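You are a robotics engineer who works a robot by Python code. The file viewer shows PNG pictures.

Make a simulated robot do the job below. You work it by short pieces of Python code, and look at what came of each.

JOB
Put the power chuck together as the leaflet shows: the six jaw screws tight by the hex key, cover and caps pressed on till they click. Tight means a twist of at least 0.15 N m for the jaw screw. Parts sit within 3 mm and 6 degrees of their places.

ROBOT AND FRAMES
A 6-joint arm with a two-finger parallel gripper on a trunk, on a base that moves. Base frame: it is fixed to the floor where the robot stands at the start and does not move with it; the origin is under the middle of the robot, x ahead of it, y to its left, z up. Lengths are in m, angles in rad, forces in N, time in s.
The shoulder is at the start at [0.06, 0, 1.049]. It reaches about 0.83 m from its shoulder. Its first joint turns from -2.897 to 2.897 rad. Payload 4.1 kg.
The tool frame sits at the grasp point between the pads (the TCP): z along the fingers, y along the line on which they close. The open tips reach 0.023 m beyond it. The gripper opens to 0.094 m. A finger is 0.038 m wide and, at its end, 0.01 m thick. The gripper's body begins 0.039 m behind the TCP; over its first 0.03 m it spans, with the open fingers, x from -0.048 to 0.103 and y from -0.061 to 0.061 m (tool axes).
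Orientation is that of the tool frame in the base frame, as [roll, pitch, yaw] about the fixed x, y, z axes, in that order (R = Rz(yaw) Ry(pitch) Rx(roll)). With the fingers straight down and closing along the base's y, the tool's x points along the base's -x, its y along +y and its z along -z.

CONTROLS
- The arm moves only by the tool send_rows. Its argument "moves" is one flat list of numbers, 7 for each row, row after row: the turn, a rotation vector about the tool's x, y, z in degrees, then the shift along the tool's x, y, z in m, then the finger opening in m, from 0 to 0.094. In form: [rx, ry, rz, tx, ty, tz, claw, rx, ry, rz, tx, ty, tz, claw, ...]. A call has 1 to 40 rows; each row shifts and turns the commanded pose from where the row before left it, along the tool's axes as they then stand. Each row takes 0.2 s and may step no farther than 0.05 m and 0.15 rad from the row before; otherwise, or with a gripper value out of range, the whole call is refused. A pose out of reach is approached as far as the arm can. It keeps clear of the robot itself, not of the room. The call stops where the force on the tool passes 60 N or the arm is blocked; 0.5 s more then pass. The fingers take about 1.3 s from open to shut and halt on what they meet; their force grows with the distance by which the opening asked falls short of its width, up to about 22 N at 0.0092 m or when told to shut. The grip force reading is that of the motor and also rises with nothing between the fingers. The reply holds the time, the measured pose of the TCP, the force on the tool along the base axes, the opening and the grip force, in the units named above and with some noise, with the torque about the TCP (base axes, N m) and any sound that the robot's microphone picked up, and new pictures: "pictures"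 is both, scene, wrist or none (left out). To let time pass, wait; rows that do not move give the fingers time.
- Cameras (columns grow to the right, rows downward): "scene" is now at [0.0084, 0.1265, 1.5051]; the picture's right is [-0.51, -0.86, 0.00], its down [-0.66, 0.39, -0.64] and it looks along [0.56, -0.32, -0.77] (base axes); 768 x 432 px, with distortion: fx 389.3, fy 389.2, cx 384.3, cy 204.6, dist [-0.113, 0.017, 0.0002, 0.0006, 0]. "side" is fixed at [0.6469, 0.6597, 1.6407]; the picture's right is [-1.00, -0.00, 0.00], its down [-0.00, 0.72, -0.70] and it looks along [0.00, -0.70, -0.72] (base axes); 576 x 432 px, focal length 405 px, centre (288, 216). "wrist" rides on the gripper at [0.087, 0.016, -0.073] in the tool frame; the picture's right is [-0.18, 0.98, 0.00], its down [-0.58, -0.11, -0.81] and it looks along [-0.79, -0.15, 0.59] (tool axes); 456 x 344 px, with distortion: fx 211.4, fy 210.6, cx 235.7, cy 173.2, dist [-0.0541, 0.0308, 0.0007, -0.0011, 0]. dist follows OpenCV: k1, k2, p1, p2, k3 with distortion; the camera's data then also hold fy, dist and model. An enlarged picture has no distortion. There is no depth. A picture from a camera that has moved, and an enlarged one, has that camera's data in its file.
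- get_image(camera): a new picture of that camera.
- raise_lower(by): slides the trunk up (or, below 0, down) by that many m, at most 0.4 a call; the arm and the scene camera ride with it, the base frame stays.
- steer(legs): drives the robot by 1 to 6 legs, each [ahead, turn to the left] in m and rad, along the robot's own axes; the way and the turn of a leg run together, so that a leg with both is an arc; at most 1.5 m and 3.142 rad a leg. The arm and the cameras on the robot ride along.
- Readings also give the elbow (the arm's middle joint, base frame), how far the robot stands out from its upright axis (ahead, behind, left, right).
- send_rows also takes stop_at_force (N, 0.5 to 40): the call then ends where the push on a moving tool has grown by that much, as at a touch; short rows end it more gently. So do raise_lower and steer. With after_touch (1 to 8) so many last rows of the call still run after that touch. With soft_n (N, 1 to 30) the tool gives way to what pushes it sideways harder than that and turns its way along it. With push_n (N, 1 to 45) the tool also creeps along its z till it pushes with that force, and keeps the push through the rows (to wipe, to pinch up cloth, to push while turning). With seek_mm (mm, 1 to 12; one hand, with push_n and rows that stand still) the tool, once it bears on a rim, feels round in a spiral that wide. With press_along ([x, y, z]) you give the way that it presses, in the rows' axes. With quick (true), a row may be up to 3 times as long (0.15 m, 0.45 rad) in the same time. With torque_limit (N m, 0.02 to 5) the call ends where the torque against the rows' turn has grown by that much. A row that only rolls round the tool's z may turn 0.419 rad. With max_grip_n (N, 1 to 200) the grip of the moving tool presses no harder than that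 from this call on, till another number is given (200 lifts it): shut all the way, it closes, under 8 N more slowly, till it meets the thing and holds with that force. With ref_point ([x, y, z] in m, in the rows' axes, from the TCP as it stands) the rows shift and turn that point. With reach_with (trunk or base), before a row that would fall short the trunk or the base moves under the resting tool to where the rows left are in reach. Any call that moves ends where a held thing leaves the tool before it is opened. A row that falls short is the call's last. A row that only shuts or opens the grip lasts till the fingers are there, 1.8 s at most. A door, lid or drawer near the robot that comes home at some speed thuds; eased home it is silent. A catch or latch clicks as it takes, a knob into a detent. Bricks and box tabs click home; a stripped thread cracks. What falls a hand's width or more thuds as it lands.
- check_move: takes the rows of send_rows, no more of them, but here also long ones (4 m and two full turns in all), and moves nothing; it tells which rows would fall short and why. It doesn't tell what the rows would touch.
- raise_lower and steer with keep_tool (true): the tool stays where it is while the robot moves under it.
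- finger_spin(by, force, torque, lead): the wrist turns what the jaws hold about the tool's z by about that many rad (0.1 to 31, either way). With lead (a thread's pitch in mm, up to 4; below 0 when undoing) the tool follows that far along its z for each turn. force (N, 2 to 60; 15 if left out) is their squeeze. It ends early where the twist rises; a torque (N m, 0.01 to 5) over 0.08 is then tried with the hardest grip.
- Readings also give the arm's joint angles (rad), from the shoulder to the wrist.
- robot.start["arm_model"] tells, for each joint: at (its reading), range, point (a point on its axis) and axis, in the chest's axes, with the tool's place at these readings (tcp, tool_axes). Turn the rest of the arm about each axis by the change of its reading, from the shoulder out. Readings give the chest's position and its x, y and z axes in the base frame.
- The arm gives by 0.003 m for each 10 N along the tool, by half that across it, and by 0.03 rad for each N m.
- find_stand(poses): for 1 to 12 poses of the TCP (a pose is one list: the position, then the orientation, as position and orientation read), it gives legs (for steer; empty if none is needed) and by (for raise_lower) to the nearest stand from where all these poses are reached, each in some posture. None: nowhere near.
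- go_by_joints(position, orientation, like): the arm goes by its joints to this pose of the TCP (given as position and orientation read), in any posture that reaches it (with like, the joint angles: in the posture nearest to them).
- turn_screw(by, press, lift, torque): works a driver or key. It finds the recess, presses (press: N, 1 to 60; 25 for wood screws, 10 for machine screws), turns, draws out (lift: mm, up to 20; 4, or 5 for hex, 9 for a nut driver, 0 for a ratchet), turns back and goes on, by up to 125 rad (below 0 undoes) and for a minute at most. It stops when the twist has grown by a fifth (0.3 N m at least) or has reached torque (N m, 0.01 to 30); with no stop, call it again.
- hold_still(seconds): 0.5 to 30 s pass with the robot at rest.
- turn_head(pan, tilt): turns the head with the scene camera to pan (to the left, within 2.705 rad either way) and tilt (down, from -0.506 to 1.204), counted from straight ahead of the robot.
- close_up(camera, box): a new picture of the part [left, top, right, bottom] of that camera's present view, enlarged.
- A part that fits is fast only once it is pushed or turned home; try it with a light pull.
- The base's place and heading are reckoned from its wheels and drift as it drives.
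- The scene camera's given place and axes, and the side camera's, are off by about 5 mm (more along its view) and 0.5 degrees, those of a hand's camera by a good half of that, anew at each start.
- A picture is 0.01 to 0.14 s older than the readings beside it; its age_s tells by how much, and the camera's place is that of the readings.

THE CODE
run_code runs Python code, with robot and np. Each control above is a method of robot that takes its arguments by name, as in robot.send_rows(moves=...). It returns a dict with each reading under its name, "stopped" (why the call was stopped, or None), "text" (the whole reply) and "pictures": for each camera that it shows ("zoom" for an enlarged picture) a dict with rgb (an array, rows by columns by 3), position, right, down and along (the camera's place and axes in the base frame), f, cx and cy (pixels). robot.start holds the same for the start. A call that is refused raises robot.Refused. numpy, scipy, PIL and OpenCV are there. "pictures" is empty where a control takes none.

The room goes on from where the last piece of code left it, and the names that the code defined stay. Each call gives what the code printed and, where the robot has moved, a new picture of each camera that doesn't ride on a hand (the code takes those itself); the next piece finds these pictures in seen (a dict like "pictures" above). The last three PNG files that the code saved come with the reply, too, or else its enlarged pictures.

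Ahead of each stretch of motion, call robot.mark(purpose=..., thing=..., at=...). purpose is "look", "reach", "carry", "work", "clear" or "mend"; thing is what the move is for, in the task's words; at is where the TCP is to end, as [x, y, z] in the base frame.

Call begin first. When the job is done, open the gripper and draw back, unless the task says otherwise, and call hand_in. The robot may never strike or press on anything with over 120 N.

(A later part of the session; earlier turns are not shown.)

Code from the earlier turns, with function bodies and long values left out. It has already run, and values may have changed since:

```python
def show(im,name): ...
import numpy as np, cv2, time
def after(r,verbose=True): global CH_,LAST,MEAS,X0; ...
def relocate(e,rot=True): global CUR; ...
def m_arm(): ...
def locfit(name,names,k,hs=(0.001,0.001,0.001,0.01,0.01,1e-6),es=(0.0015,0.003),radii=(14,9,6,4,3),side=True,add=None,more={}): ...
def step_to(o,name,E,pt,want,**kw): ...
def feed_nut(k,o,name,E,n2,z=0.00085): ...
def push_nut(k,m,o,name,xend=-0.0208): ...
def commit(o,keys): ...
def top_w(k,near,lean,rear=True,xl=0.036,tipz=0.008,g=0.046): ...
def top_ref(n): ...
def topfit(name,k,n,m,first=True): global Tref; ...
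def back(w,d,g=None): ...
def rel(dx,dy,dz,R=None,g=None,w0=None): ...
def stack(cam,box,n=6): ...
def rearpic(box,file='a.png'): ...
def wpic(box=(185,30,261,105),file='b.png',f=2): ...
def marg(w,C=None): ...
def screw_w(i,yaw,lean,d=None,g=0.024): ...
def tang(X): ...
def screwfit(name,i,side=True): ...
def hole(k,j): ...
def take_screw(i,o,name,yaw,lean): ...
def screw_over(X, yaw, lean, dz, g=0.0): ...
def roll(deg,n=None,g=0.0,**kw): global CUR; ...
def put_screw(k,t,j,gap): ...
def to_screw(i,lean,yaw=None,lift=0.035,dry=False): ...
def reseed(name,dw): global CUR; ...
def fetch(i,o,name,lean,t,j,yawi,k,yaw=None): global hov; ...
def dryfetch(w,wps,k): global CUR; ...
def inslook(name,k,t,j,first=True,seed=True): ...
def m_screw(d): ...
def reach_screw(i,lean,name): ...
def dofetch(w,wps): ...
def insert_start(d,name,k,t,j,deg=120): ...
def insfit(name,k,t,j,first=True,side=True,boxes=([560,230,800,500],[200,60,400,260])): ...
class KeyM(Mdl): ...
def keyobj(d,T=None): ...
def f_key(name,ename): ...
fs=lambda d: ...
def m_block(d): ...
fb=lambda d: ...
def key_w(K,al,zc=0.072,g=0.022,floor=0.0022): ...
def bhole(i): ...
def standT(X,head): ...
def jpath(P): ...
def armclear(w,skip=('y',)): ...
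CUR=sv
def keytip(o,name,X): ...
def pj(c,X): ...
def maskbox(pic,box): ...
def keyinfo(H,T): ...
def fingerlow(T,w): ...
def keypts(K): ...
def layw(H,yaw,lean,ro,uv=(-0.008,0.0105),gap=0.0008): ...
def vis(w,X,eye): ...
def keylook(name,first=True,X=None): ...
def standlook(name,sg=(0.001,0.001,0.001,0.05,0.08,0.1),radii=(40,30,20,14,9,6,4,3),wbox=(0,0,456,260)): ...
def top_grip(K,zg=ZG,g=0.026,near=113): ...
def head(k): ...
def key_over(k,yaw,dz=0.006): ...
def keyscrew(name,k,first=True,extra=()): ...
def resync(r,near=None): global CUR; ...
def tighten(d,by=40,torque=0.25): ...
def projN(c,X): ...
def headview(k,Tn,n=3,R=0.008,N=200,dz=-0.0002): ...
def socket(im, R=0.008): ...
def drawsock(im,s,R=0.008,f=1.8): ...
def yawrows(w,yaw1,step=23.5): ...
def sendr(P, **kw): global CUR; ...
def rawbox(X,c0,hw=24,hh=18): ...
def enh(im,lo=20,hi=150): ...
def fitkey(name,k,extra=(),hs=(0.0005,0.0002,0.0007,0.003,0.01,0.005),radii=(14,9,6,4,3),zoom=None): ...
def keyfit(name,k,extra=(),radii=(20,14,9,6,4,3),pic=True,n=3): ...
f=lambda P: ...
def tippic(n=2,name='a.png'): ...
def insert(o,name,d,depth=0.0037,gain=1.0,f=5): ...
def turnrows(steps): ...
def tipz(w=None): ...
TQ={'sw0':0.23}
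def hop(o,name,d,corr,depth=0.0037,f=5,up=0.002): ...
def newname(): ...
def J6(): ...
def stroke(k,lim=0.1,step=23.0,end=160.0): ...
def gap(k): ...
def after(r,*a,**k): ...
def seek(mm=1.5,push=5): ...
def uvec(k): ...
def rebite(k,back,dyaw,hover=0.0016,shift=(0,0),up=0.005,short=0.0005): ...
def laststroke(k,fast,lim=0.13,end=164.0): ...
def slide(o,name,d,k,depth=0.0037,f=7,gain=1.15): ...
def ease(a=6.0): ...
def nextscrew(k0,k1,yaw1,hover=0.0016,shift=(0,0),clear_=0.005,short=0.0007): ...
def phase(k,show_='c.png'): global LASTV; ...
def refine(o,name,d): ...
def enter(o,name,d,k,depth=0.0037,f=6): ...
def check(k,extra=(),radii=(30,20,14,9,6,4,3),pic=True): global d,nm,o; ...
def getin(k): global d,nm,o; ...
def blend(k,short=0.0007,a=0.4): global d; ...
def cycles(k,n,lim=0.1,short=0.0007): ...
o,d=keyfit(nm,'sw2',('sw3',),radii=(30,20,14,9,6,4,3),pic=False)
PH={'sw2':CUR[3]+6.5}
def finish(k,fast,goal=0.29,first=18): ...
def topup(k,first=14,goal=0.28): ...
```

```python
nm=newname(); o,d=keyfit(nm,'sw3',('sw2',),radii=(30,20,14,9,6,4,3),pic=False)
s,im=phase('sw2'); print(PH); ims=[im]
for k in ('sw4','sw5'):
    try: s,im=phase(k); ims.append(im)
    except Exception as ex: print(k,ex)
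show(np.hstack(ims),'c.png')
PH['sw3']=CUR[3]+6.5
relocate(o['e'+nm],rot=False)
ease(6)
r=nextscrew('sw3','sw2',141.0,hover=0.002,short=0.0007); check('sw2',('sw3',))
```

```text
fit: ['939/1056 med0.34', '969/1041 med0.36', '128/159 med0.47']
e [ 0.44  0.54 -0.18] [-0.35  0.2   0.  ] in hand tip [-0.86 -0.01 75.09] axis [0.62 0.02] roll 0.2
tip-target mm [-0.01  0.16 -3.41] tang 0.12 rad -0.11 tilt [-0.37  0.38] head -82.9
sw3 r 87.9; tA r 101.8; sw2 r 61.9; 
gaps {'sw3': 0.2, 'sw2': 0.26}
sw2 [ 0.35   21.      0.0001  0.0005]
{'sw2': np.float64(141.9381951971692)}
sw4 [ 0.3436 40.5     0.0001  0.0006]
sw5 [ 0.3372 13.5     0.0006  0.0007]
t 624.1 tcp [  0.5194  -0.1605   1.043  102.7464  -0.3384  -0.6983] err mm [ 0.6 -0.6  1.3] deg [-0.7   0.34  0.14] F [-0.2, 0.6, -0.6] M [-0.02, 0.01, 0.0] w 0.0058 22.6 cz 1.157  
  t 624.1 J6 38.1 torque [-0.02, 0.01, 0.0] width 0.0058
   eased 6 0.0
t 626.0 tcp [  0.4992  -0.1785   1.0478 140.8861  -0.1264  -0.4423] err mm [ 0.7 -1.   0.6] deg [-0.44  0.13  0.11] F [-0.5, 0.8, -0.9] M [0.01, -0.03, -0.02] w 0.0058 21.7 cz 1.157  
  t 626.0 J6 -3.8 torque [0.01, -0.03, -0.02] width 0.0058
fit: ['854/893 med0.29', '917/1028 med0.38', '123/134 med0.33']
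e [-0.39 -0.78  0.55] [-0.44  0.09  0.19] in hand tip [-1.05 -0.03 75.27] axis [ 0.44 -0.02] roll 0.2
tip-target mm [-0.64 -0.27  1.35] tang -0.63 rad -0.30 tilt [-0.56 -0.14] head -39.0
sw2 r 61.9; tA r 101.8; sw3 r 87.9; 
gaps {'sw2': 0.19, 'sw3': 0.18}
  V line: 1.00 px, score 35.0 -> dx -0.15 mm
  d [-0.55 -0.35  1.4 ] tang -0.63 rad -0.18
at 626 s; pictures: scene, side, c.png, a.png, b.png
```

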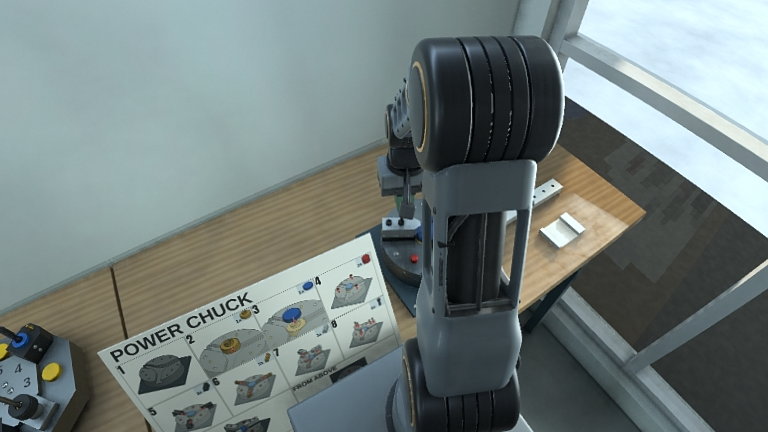

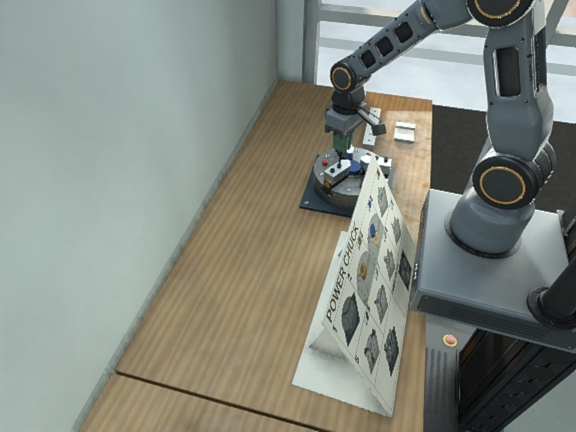

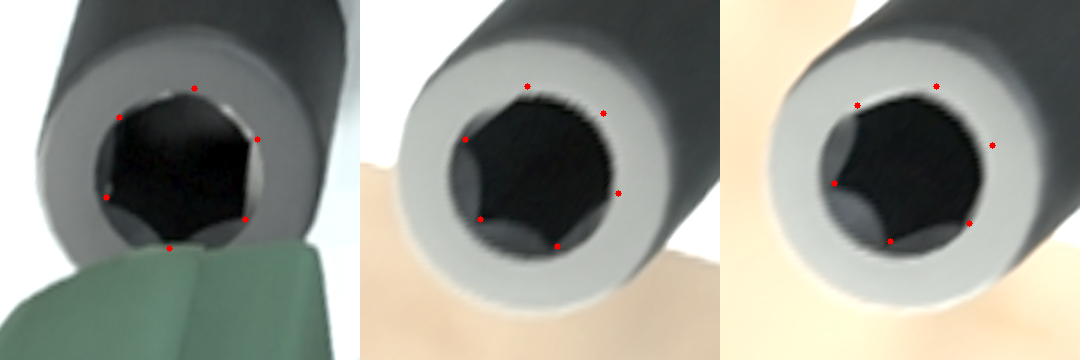

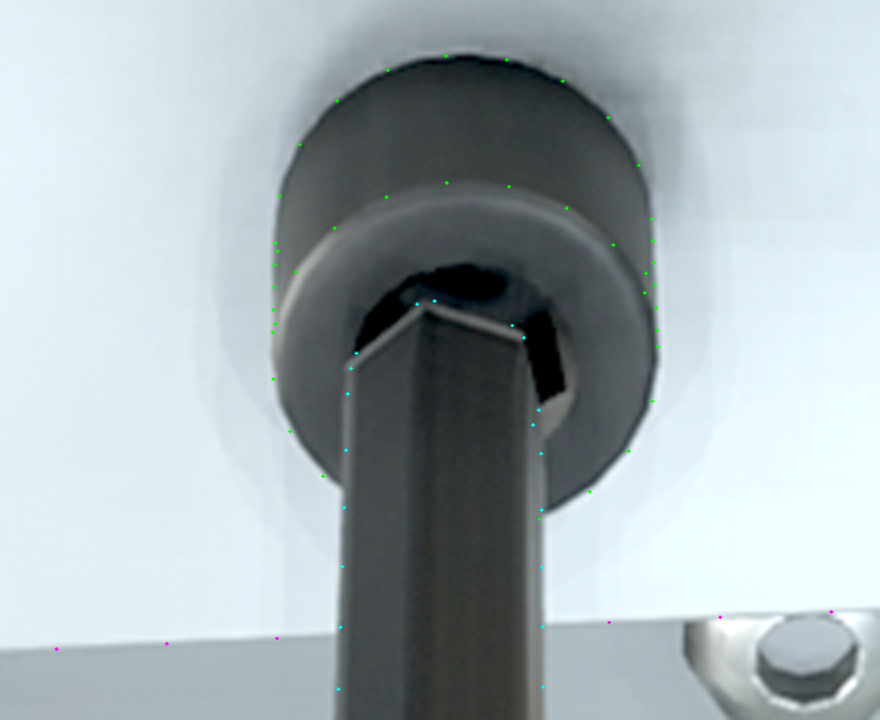

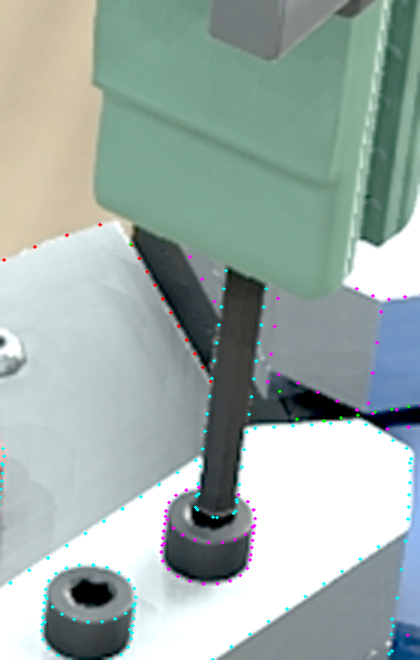

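```python
robot.mark(purpose='work',thing='jaw screw',at=list(CUR[:3]-d-[0,0,0.004]))
if getin('sw2'): print(topup('sw2',first=12,goal=0.27))
_=tippic()
```

```text
t 627.7 tcp [  0.5001  -0.1762   1.0469 140.8005  -0.0589  -0.5993] err mm [1.5 1.4 1.5] deg [-0.6   0.06  0.03] F [0.6, 0.2, -0.6] M [-0.03, -0.08, -0.01] w 0.0058 21.9 cz 1.157 STOP: stopped in row 
  t 627.7 J6 -3.6 torque [-0.03, -0.08, -0.01] width 0.0058
fit: ['843/884 med0.30', '919/1022 med0.38', '119/128 med0.33']
e [0.64 0.17 0.65] [-0.5   0.06  0.05] in hand tip [-1.17 -0.02 74.68] axis [ 0.49 -0.04] roll 0.2
tip-target mm [-0.57  1.05  0.16] tang 0.40 rad -1.12 tilt [-0.68 -0.15] head -39.0
sw2 r 61.9; tA r 101.8; 
gaps {'sw2': 0.15}
  V line: -3.00 px, score 18.3 -> dx 0.45 mm
  d [-0.84  1.27  0.01] tang 0.39 rad -1.48
  slide
t 629.2 tcp [  0.5013  -0.1788   1.0433 140.8268  -0.3266  -0.6052] err mm [ 2.2 -0.5  2.3] deg [-0.61  0.33  0.  ] F [-1.1, 0.8, 0.8] M [0.1, 0.11, 0.02] w 0.0058 22.2 cz 1.157  
  t 629.2 J6 -3.8 torque [0.1, 0.11, 0.02] width 0.0058
t 630.1 tcp [  0.4999  -0.1769   1.0421 129.2852   0.1988  -0.2373] err mm [0.8 1.4 1.1] deg [-0.24 -0.2  -0.46] F [-0.7, 1.2, 0.4] M [0.03, 0.1, 0.22] w 0.0058 21.7 cz 1.157  
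  t 630.1 J6 8.4 torque [0.03, 0.1, 0.22] width 0.0058
   +12.0 deg: 0.22
t 630.8 tcp [  0.5009  -0.1775   1.043  123.4567   0.2613  -0.1254] err mm [1.9 0.8 1.9] deg [-0.13 -0.26 -0.18] F [0.0, 1.1, -0.7] M [-0.06, 0.04, 0.27] w 0.0058 21.8 cz 1.157  
  t 630.8 J6 14.5 torque [-0.06, 0.04, 0.27] width 0.0058
   +5.6 deg: 0.27
True
at 631 s; pictures: scene, side, b.png, a.png
```

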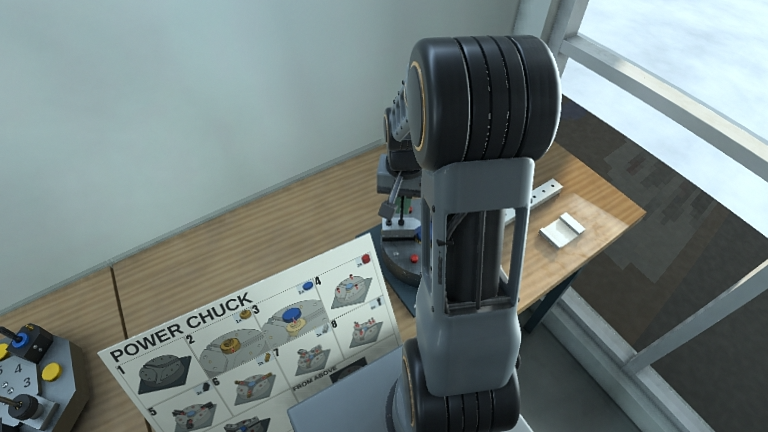

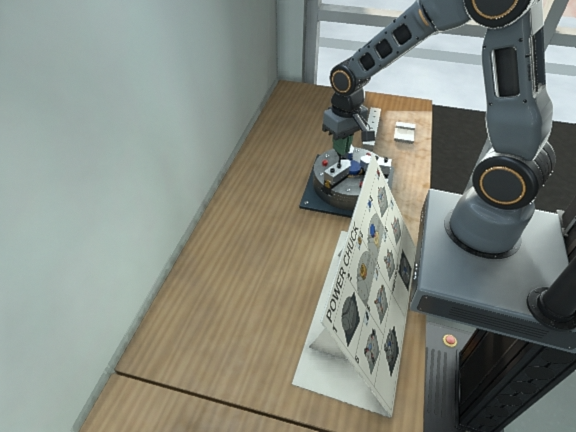

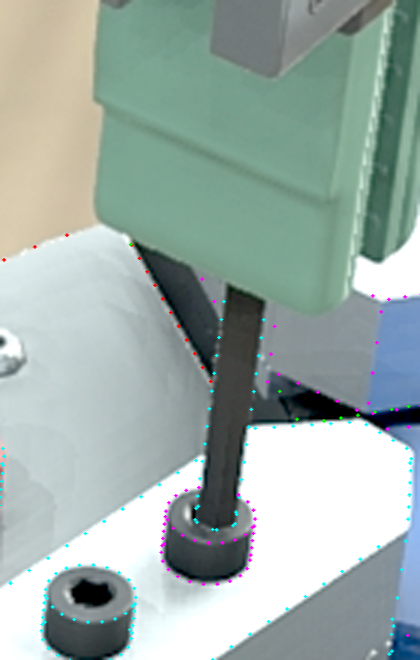

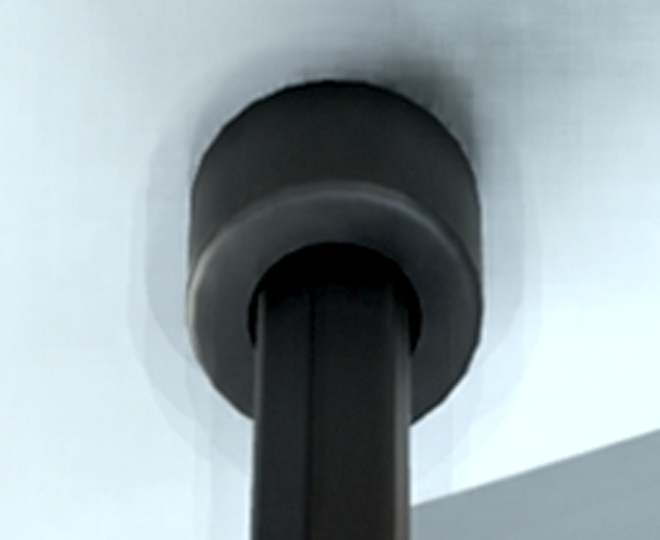

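```python
nm=newname(); o,d=keyfit(nm,'sw2',('sw3',),radii=(30,20,14,9,6,4,3),pic=False)
ims=[]
for k in ('sw4','sw5'):
    try: s,im=phase(k); ims.append(im)
    except Exception as ex: print(k,ex)
show(np.hstack(ims),'c.png')
relocate(o['e'+nm],rot=False)
```

```text
fit: ['989/1077 med0.35', '893/1002 med0.38', '107/111 med0.29']
e [0.48 0.54 0.03] [-0.14 -0.11 -0.1 ] in hand tip [-1.08  0.02 74.68] axis [ 0.65 -0.08] roll 0.2
tip-target mm [ 0.08 -0.23 -3.55] tang -0.12 rad 0.21 tilt [-0.6   0.51] head -56.4
sw2 r 61.8; tA r 101.8; sw3 r 87.8; 
gaps {'sw2': 0.1, 'sw3': 0.1}
sw4 [ 0.35   39.     -0.0001  0.0004]
sw5 [ 0.35   12.      0.0004  0.0004]
at 631 s; pictures: c.png
```

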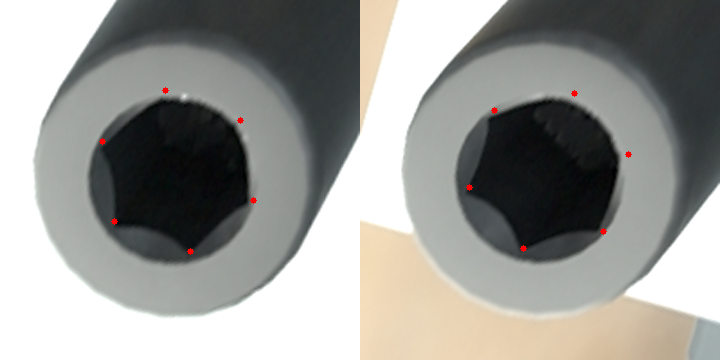

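```python
ease(6)
r=nextscrew('sw2','sw4',279.5,hover=0.0022,clear_=0.007,short=0.0005); check('sw4',('sw5',))
```

```text
t 631.4 tcp [  0.4994  -0.1774   1.0423 128.9963   0.0659  -0.5714] err mm [0.2 0.2 1.3] deg [-0.57 -0.07  0.28] F [-0.6, -0.2, 0.3] M [0.0, 0.01, 0.01] w 0.0058 21.9 cz 1.157  
  t 631.4 J6 8.3 torque [0.0, 0.01, 0.01] width 0.0058
   eased 6 0.01
t 634.6 tcp [  0.3969  -0.2079   1.0524 279.4004   0.1836   0.1515] err mm [ 0.6 -3.1  1.8] deg [ 0.15 -0.18  0.1 ] F [0.5, -0.6, 0.2] M [0.0, 0.01, 0.01] w 0.0058 22.3 cz 1.157  
  t 634.6 J6 -157.5 torque [0.0, 0.01, 0.01] width 0.0058
fit: ['614/675 med0.40', '881/942 med0.37', '148/165 med0.33']
e [ 2.36 -0.14  0.31] [ 0.21 -0.07  0.19] in hand tip [-0.82  0.04 75.08] axis [ 0.56 -0.06] roll 0.3
tip-target mm [-0.74 -0.74  1.32] tang -1.03 rad 0.22 tilt [-0.05 -0.64] head 99.6
sw4 r 60.1; tB r 100.5; sw5 r 86.1; 
gaps {'sw4': 3.89, 'sw5': 4.55}
  V line: 0.75 px, score 30.2 -> dx -0.11 mm
  d [-0.76 -0.65  1.35] tang -0.99 rad 0.14
at 635 s; pictures: scene, side, a.png, b.png
```

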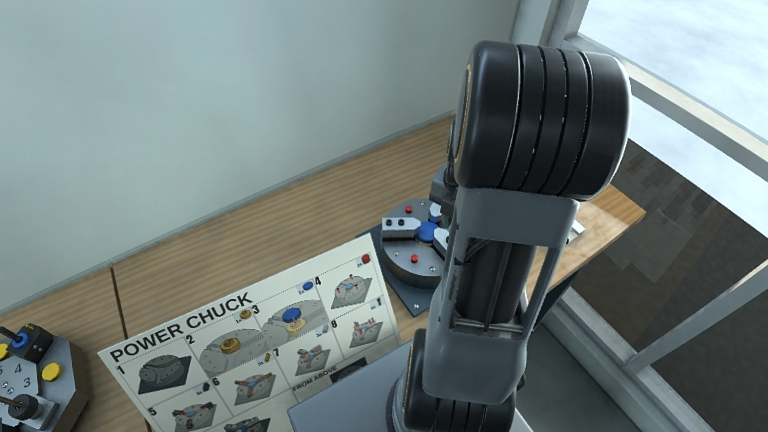

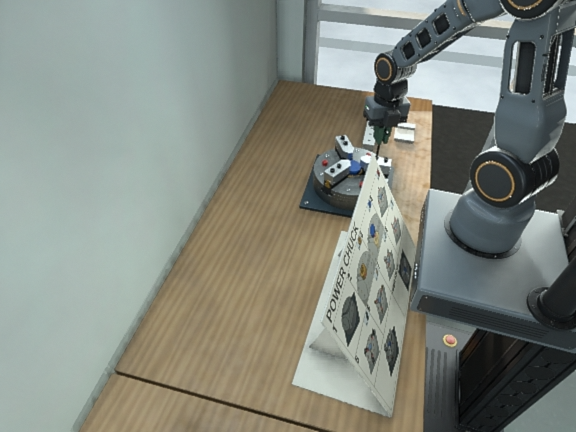

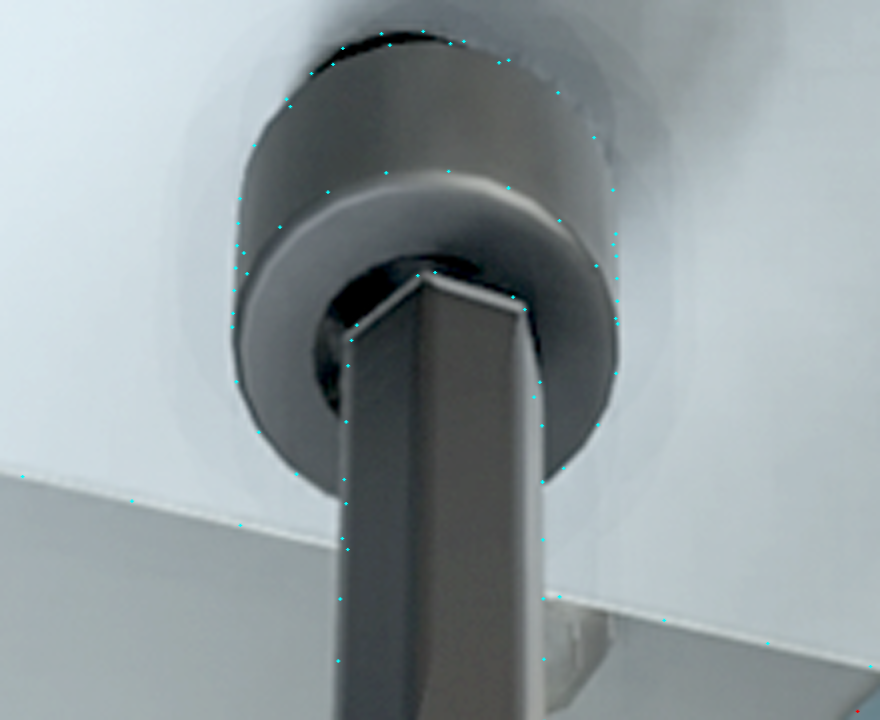

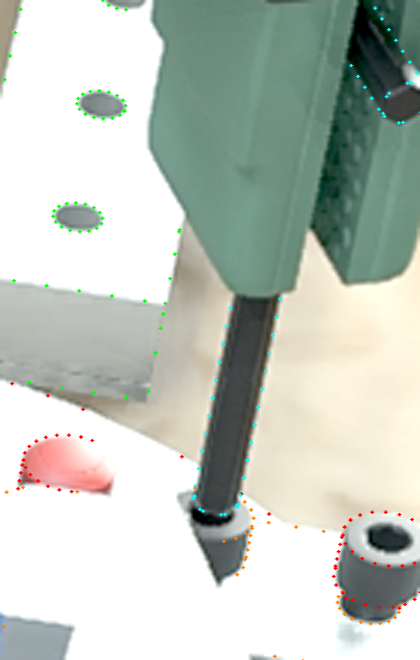

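```python
d[:2]*=0.85
robot.mark(purpose='work',thing='jaw screw',at=list(CUR[:3]-d-[0,0,0.004]))
print(cycles('sw4',2))
```

```text
t 635.8 tcp [  0.3985  -0.2063   1.0468 279.3344   0.1389   0.1577] err mm [1.  0.3 1.5] deg [ 0.16 -0.14  0.17] F [0.0, 0.3, -0.4] M [0.02, -0.02, 0.0] w 0.0058 21.9 cz 1.157  
  t 635.8 J6 -157.3 torque [0.02, -0.02, 0.0] width 0.0058
t 639.1 tcp [  0.3975  -0.2065   1.0465 -37.4521  -0.2408   0.4727] err mm [-0.1  0.   1.2] deg [ 0.47  0.24 -0.33] F [0.3, -1.1, -0.4] M [0.08, 0.0, 0.03] w 0.0058 22.3 cz 1.157  
  t 639.1 J6 159.1 torque [0.08, 0.0, 0.03] width 0.0058
  stroke 317.3 None
t 643.0 tcp [  0.3973  -0.2056   1.05   266.1626   0.3632   0.2371] err mm [0.8 0.7 0.3] deg [ 0.24 -0.36  0.06] F [0.1, -0.4, 0.1] M [0.01, -0.04, 0.02] w 0.0058 21.9 cz 1.157  
  t 643.0 J6 -144.6 torque [0.01, -0.04, 0.02] width 0.0058
fit: ['628/664 med0.36', '896/960 med0.37', '133/153 med0.32']
e [0.51 0.97 0.5 ] [ 0.25 -0.24 -0.02] in hand tip [-0.81 -0.01 75.24] axis [ 0.51 -0.09] roll 0.2
tip-target mm [-1.74 -0.19  1.21] tang -1.57 rad -0.78 tilt [-0.21 -0.74] head 86.4
sw4 r 60.1; tB r 100.5; 
gaps {'sw4': 2.86}
  V line: 1.00 px, score 22.6 -> dx -0.15 mm
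  d [-1.73 -0.07  1.26] tang -1.50 rad -0.87
t 644.6 tcp [  0.3982  -0.2077   1.0466 266.1141   0.3302   0.1564] err mm [ 1.2 -0.9  2.4] deg [ 0.16 -0.33  0.11] F [-0.8, 0.6, 0.2] M [0.02, 0.09, 0.0] w 0.0058 22.0 cz 1.157  
  t 644.6 J6 -144.2 torque [0.02, 0.09, 0.0] width 0.0058
t 647.9 tcp [  0.3981  -0.2056   1.0448 -37.8249  -0.1226   0.4122] err mm [1.2 1.2 0.5] deg [ 0.41  0.12 -0.17] F [-0.5, 0.4, -2.2] M [0.0, 0.07, 0.01] w 0.0058 21.5 cz 1.1571  
  t 647.9 J6 159.7 torque [0.0, 0.07, 0.01] width 0.0058
  stroke 304.2 None
t 651.9 tcp [  0.3982  -0.2058   1.0507 266.0867   0.2987   0.2907] err mm [2.2 0.8 1.9] deg [ 0.29 -0.3  -0.08] F [0.2, -0.1, -0.4] M [0.05, 0.03, 0.0] w 0.0058 22.3 cz 1.157  
  t 651.9 J6 -144.2 torque [0.05, 0.03, 0.0] width 0.0058
fit: ['624/661 med0.40', '897/952 med0.37', '130/146 med0.40']
e [ 0.24 -0.94 -0.03] [ 0.42 -0.26 -0.  ] in hand tip [-0.92 -0.   75.34] axis [ 0.55 -0.19] roll 0.1
tip-target mm [-0.12 -0.15  1.84] tang -0.18 rad 0.07 tilt [-0.28 -0.79] head 86.1
sw4 r 60.1; tB r 100.5; 
gaps {'sw4': 1.78}
  V line: 1.25 px, score 21.4 -> dx -0.19 mm
  d [-0.11 -0.01  1.9 ] tang -0.10 rad -0.05
ok
at 652 s; pictures: scene, side, a.png, b.png
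```

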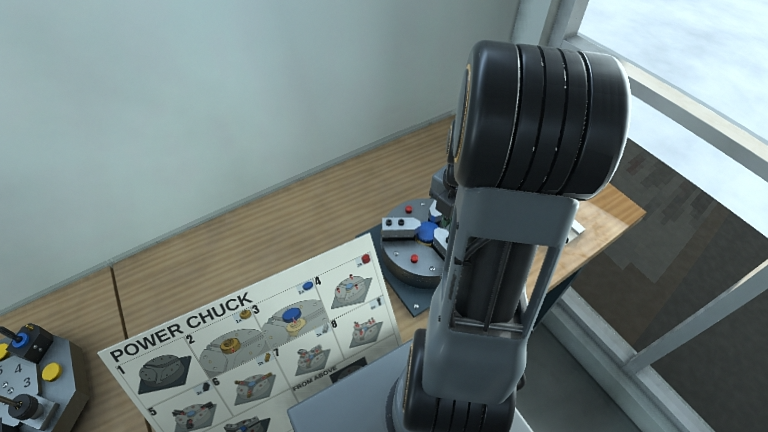

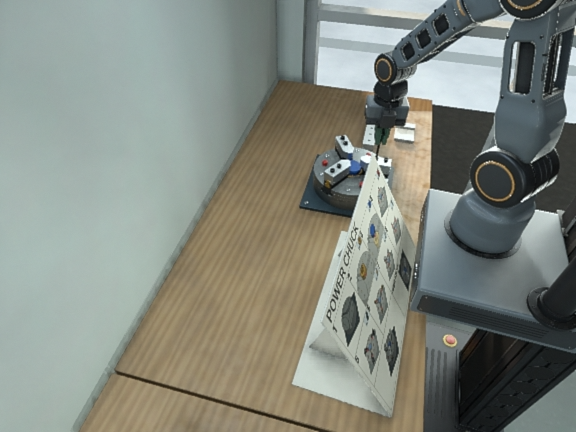

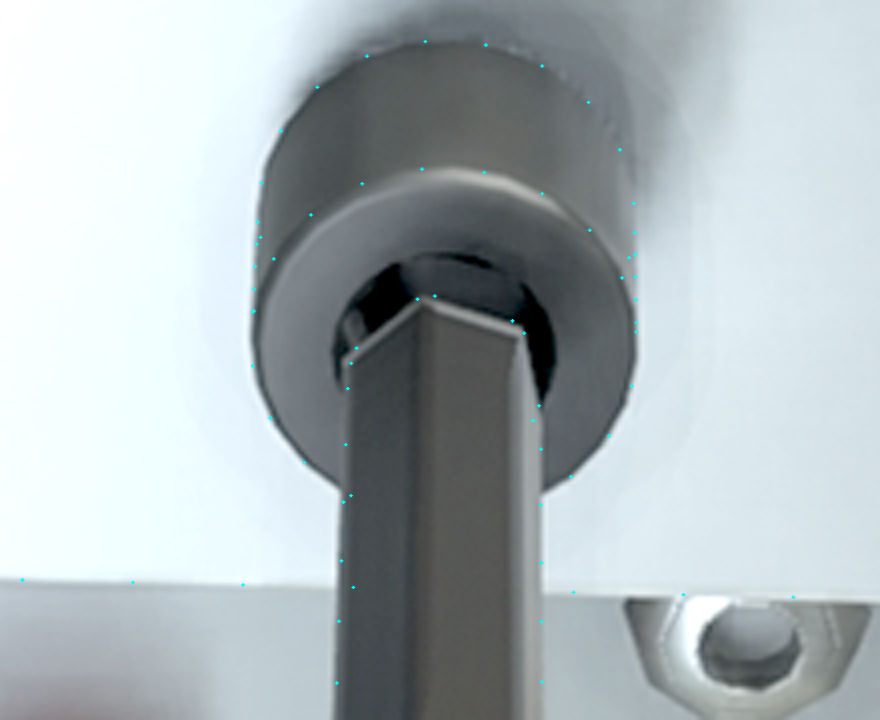

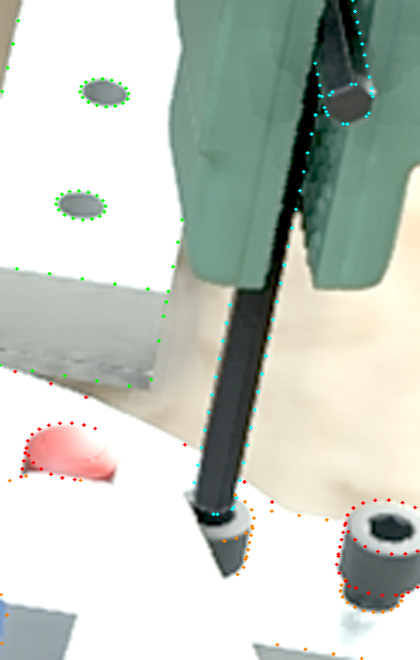

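```python
res=cycles('sw4',1); print(res)
if res=='ok': print(finish('sw4',260,first=28,goal=0.29))
_=tippic()
```

```text
t 653.3 tcp [  0.398   -0.2059   1.0458 265.9142   0.2347   0.3062] err mm [0.6 1.1 2.6] deg [ 0.31 -0.23  0.1 ] F [0.0, 0.5, -0.7] M [0.02, 0.04, -0.02] w 0.0058 21.9 cz 1.157  
  t 653.3 J6 -144.2 torque [0.02, 0.04, -0.02] width 0.0058
t 656.4 tcp [  0.397   -0.2058   1.0448 -37.9276  -0.3272   0.6581] err mm [-0.3  1.2  1.6] deg [ 0.66  0.33 -0.28] F [0.2, 0.0, -2.9] M [0.01, 0.01, 0.02] w 0.0058 22.2 cz 1.157  
  t 656.4 J6 159.0 torque [0.01, 0.01, 0.02] width 0.0058
  stroke 304.2 None
t 660.5 tcp [  0.3966  -0.2058   1.0479 265.9506   0.2685   0.2773] err mm [0.2 0.9 0.1] deg [ 0.28 -0.27 -0.15] F [0.9, -0.8, -0.2] M [-0.02, 0.03, 0.0] w 0.0058 21.7 cz 1.157  
  t 660.5 J6 -144.2 torque [-0.02, 0.03, 0.0] width 0.0058
fit: ['630/660 med0.40', '887/948 med0.37', '134/147 med0.39']
e [-0.25  0.73  0.63] [ 0.33 -0.29 -0.07] in hand tip [-0.96 -0.03 75.34] axis [ 0.62 -0.24] roll -0.0
tip-target mm [-1.47  0.3   1.13] tang -1.08 rad -1.05 tilt [-0.15 -0.9 ] head 85.9
sw4 r 60.1; tB r 100.5; 
gaps {'sw4': 0.81}
  V line: 0.50 px, score 19.4 -> dx -0.07 mm
  d [-1.47  0.36  1.15] tang -1.05 rad -1.09
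ok
t 662.1 tcp [  0.3978  -0.2063   1.0435 265.8767   0.3485   0.2535] err mm [0.8 0.5 1.2] deg [ 0.25 -0.35 -0.08] F [0.2, 0.5, -0.4] M [0.05, 0.04, -0.02] w 0.0058 21.7 cz 1.157  
  t 662.1 J6 -143.9 torque [0.05, 0.04, -0.02] width 0.0058
t 665.8 tcp [  0.3983  -0.2053   1.0425 -39.8267  -0.0822   0.6852] err mm [1.3 1.5 0.2] deg [ 0.69  0.08 -0.3 ] F [-2.6, 1.0, 0.4] M [0.05, 0.14, 0.03] w 0.0058 22.2 cz 1.157  
  t 665.8 J6 161.5 torque [0.05, 0.14, 0.03] width 0.0058
  stroke 305.9 None
rebite at 0.03
t 668.2 tcp [ 0.3988 -0.2051  1.0498 84.1108 -0.436  -0.1804] err mm [2.8 1.5 2.6] deg [-0.18  0.44 -0.24] F [0.6, 0.5, 0.3] M [0.01, 0.01, -0.02] w 0.0058 22.3 cz 1.157  
  t 668.2 J6 38.0 torque [0.01, 0.01, -0.02] width 0.0058
fit: ['631/687 med0.36', '856/913 med0.37', '135/153 med0.34']
e [ 1.41  1.32 -1.33] [-0.12  0.45 -0.15] in hand tip [-0.99 -0.05 75.43] axis [ 0.36 -0.16] roll -0.0
tip-target mm [-0.17 -0.21  3.07] tang -0.26 rad 0.08 tilt [-0.28 -0.06] head -96.0
sw4 r 60.1; tB r 100.5; 
gaps {'sw4': 0.06}
  V line: 0.75 px, score 27.4 -> dx -0.11 mm
  d [-0.18 -0.3   3.11] tang -0.32 rad 0.15
t 669.8 tcp [ 0.3996 -0.2058  1.0462 83.9268 -0.3328 -0.1777] err mm [ 1.6 -0.3  0.4] deg [-0.18  0.33 -0.29] F [0.3, 0.5, 0.6] M [0.0, 0.03, 0.01] w 0.0058 22.2 cz 1.157 STOP: stopped in row 5: the f
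  t 669.8 J6 38.2 torque [0.0, 0.03, 0.01] width 0.0058
fit: ['607/674 med0.39', '851/905 med0.38', '113/145 med0.40']
e [ 1.05 -0.28  1.12] [-0.12  0.46 -0.29] in hand tip [-0.72 -0.11 75.61] axis [ 0.15 -0.08] roll -0.0
tip-target mm [ 0.28  0.73 -0.61] tang 0.64 rad -0.47 tilt [-0.23 -0.28] head -96.1
sw4 r 60.3; tB r 100.4; 
gaps {'sw4': -0.18}
  V line: -7.00 px, score 2.5 -> dx 1.04 mm
  slide
t 671.2 tcp [ 0.3991 -0.2068  1.0438 83.9006 -0.3475 -0.156 ] err mm [ 1.6 -1.6  2.2] deg [-0.16  0.35 -0.26] F [-0.3, 0.7, 0.1] M [-0.03, -0.02, -0.01] w 0.0058 21.8 cz 1.157  
  t 671.2 J6 38.0 torque [-0.03, -0.02, -0.01] width 0.0058
t 674.1 tcp [ 0.3983 -0.2058  1.0422 -8.7491 -0.3816  0.1927] err mm [ 0.7 -1.   0.9] deg [ 0.19  0.38 -0.55] F [-0.3, -0.5, -0.4] M [0.0, -0.01, 0.01] w 0.0058 22.1 cz 1.157 STOP: stopped in row 10: 
  t 674.1 J6 130.9 torque [0.0, -0.01, 0.01] width 0.0058
  stroke 92.9 stopped in row 10: the torque grew by the amount asked; the commanded pose is now the measured one
t 675.7 tcp [  0.3992  -0.2048   1.0422 -36.5608  -0.1154   0.2609] err mm [ 1.6 -0.1  0.9] deg [ 0.26  0.11 -0.73] F [0.7, -0.6, -1.1] M [0.01, -0.07, 0.22] w 0.0058 21.8 cz 1.157  
  t 675.7 J6 158.7 torque [0.01, -0.07, 0.22] width 0.0058
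   +28.0 deg: 0.22
t 676.4 tcp [  0.3978  -0.2062   1.043  -44.1654  -0.2034   0.5792] err mm [ 0.3 -1.4  1.7] deg [ 0.58  0.2  -0.72] F [0.9, 2.0, 0.3] M [0.02, -0.05, 0.29] w 0.0058 22.9 cz 1.157  
  t 676.4 J6 165.5 torque [0.02, -0.05, 0.29] width 0.0058
   +7.6 deg: 0.29
tight
at 676 s; pictures: scene, side, b.png, a.png
```

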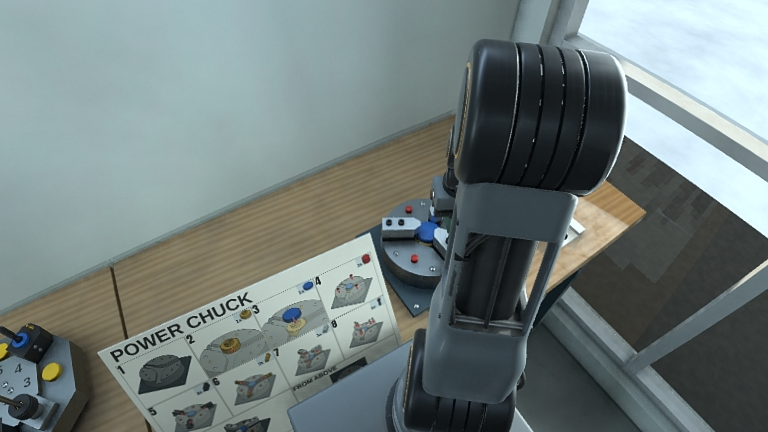

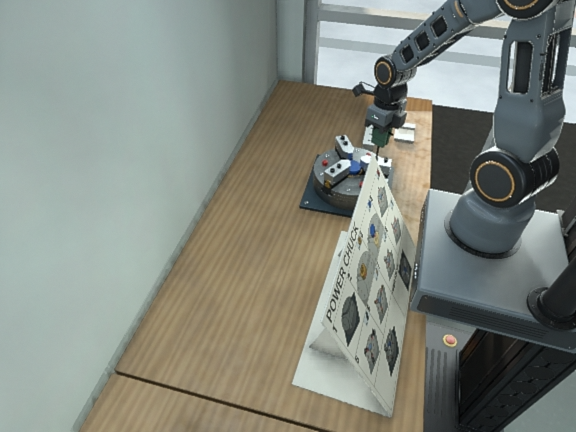

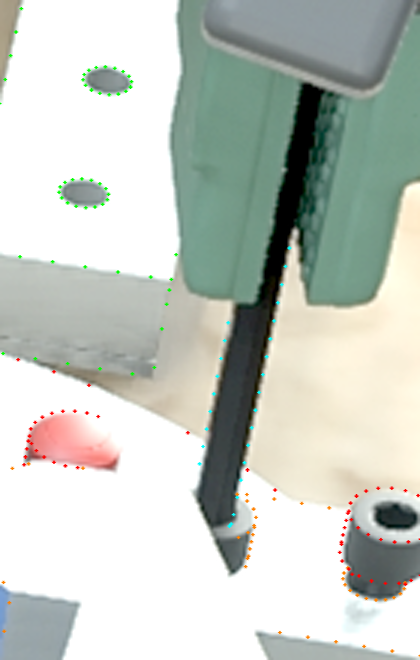

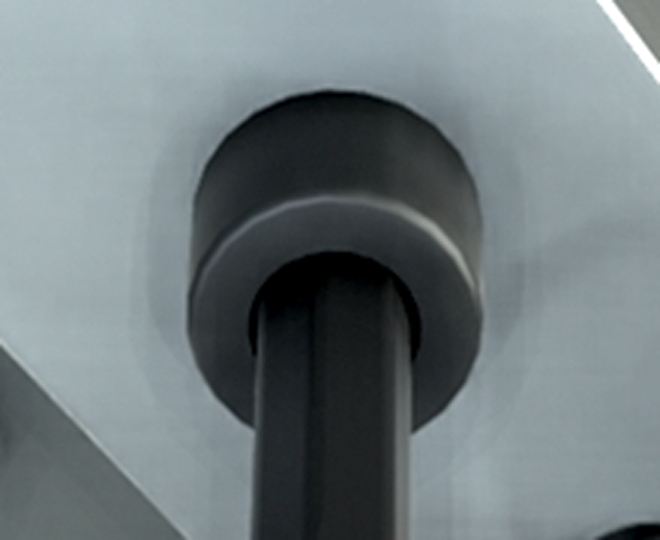

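```python
nm=newname(); o,d=keyfit(nm,'sw4',('sw5',),radii=(30,20,14,9,6,4,3),pic=False)
PH['sw4']=CUR[3]+6.0
relocate(o['e'+nm],rot=False)
ease(6)
r=nextscrew('sw4','sw5',253.0,hover=0.002,short=0.0005); check('sw5',('sw4',))
```

```text
fit: ['451/522 med0.39', '835/890 med0.37', '113/131 med0.57']
e [ 1.22  0.8  -0.6 ] [ 0.62  0.1  -0.81] in hand tip [-0.99 -0.05 75.05] axis [ 0.16 -0.07] roll 0.0
tip-target mm [ 0.03  0.16 -3.1 ] tang 0.11 rad -0.12 tilt [-0.34 -0.44] head 135.9
sw4 r 60.1; tB r 100.5; sw5 r 86.0; 
gaps {'sw4': 0.06, 'sw5': 5.27}
t 677.0 tcp [  0.3985  -0.2052   1.0435 -38.7557  -0.2637   0.2494] err mm [0.7 1.  1.6] deg [ 0.25  0.26 -0.13] F [-0.3, -0.4, 0.0] M [0.02, 0.02, -0.05] w 0.0058 21.5 cz 1.157  
  t 677.0 J6 160.9 torque [0.02, 0.02, -0.05] width 0.0058
   eased 6 -0.05
t 681.0 tcp [  0.3721  -0.1977   1.053  253.4517  -0.1914   0.4245] err mm [-0.4  0.5  0.8] deg [ 0.43  0.19 -0.45] F [-0.2, -0.4, -0.9] M [-0.04, 0.03, 0.01] w 0.0058 21.7 cz 1.157  
  t 681.0 J6 -134.4 torque [-0.04, 0.03, 0.01] width 0.0058
fit: ['819/892 med0.36', '934/995 med0.37', '163/186 med0.37']
e [0.78 1.82 0.68] [ 0.41  0.21 -0.43] in hand tip [-0.82 -0.03 75.23] axis [ 0.27 -0.06] roll 0.0
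tip-target mm [-1.67 -0.78  1.15] tang -1.84 rad -0.15 tilt [-0.35  0.05] head 73.5
sw5 r 86.2; tB r 100.5; sw4 r 60.2; 
gaps {'sw5': 5.26, 'sw4': -0.08}
  V line: 0.75 px, score 35.7 -> dx -0.11 mm
  d [-1.64 -0.69  1.18] tang -1.77 rad -0.20
at 681 s; pictures: scene, side, a.png, b.png
```

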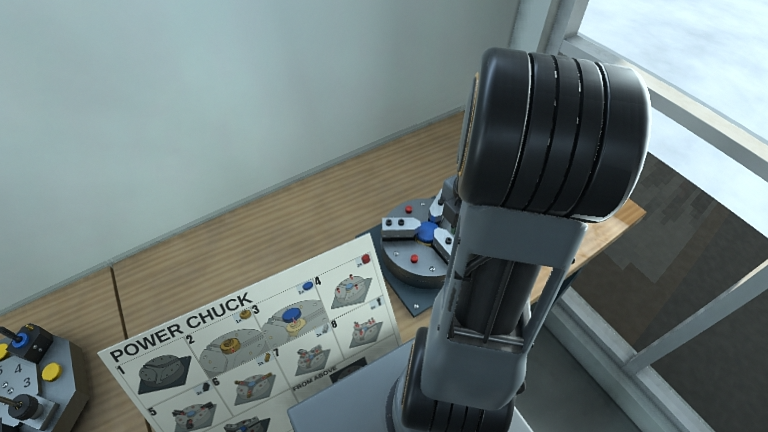

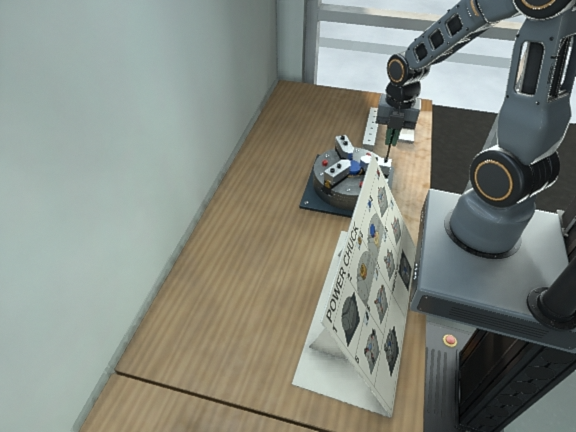

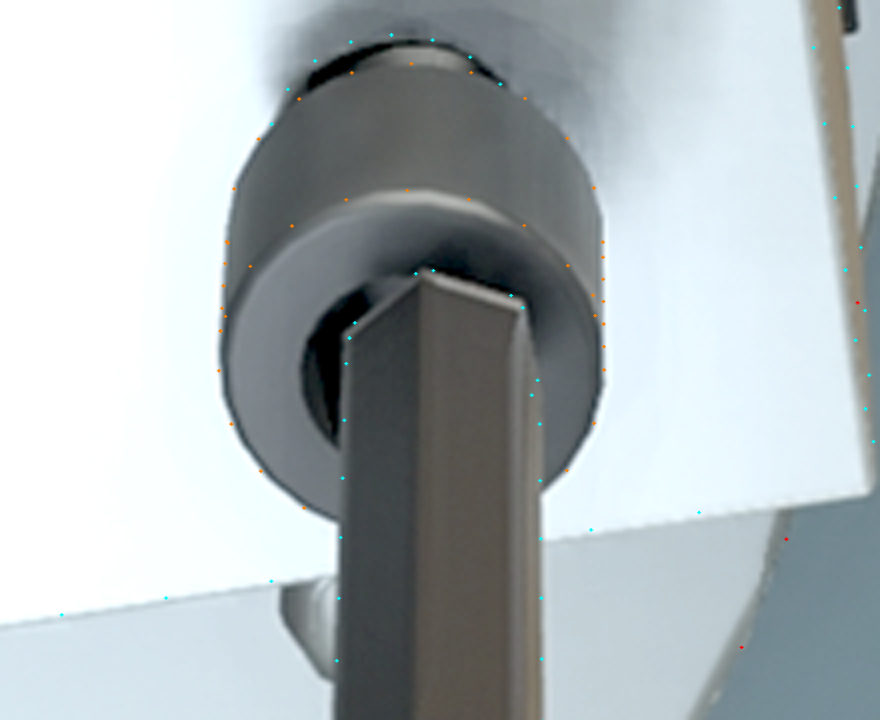

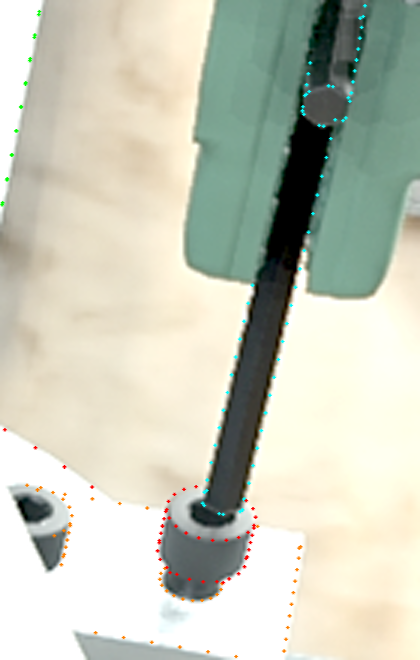

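```python
d[:2]*=0.8
robot.mark(purpose='work',thing='jaw screw',at=list(CUR[:3]-d-[0,0,0.004]))
print(cycles('sw5',2))
```

```text
t 682.5 tcp [  0.3724  -0.1972   1.05   253.4895  -0.2268   0.3111] err mm [0.6 0.7 3.4] deg [ 0.31  0.23 -0.49] F [-0.4, 0.4, -0.1] M [0.03, -0.01, 0.01] w 0.0058 21.9 cz 1.157  
  t 682.5 J6 -133.9 torque [0.03, -0.01, 0.01] width 0.0058
t 685.6 tcp [  0.3735  -0.1975   1.0478 -40.057   -0.2411   0.2203] err mm [1.7 0.4 1.2] deg [ 0.22  0.24 -0.84] F [-0.8, 0.0, -2.4] M [0.03, 0.05, 0.0] w 0.0058 22.4 cz 1.157  
  t 685.6 J6 159.1 torque [0.03, 0.05, 0.0] width 0.0058
  stroke 293.9 None
t 689.6 tcp [  0.3721  -0.1973   1.0528 263.653    0.0477   0.5185] err mm [1.2 0.3 1.6] deg [ 0.52 -0.05 -0.55] F [0.0, -0.7, -0.5] M [0.01, 0.01, -0.03] w 0.0058 22.2 cz 1.157  
  t 689.6 J6 -145.0 torque [0.01, 0.01, -0.03] width 0.0058
fit: ['733/779 med0.33', '924/982 med0.37', '139/146 med0.32']
e [-0.26 -0.69 -0.13] [ 0.56 -0.06 -0.42] in hand tip [-0.91  0.   75.22] axis [ 0.52 -0.14] roll -0.0
tip-target mm [-0.54  0.77  1.95] tang -0.08 rad -0.94 tilt [-0.48 -0.54] head 83.5
sw5 r 86.2; tB r 100.6; 
gaps {'sw5': 4.25}
  V line: 1.00 px, score 27.2 -> dx -0.15 mm
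  d [-0.52  0.89  2.  ] tang -0.01 rad -1.03
t 690.9 tcp [  0.3725  -0.198    1.0474 263.6006   0.2117   0.4637] err mm [0.3 0.1 1.7] deg [ 0.46 -0.21 -0.5 ] F [0.0, 0.4, -0.8] M [0.07, 0.0, 0.04] w 0.0058 22.3 cz 1.157  
  t 690.9 J6 -145.0 torque [0.07, 0.0, 0.04] width 0.0058
t 694.2 tcp [  0.375   -0.1985   1.0472 -41.1117  -0.1222   0.2222] err mm [ 2.7 -0.4  1.6] deg [ 0.22  0.12 -0.8 ] F [-0.5, 0.5, 0.0] M [0.01, -0.02, 0.01] w 0.0058 22.2 cz 1.1571  
  t 694.2 J6 160.2 torque [0.01, -0.02, 0.01] width 0.0058
  stroke 305.0 None
t 698.2 tcp [  0.3718  -0.1974   1.0528 262.6593   0.1565   0.1886] err mm [0.5 0.5 2.7] deg [ 0.19 -0.16 -0.57] F [-0.6, 0.1, -0.4] M [-0.02, 0.02, 0.01] w 0.0058 21.6 cz 1.157  
  t 698.2 J6 -143.8 torque [-0.02, 0.02, 0.01] width 0.0058
fit: ['734/794 med0.32', '924/982 med0.37', '140/154 med0.28']
e [ 0.96  0.02 -1.21] [ 0.29 -0.09 -0.42] in hand tip [-0.81 -0.   75.03] axis [ 0.49 -0.13] roll -0.1
tip-target mm [-1.29 -0.63  3.31] tang -1.43 rad -0.09 tilt [-0.23 -0.55] head 82.4
sw5 r 86.2; tB r 100.6; 
gaps {'sw5': 3.12}
  V line: 0.75 px, score 36.8 -> dx -0.11 mm
  d [-1.28 -0.54  3.35] tang -1.38 rad -0.16
ok
at 698 s; pictures: scene, side, a.png, b.png
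```

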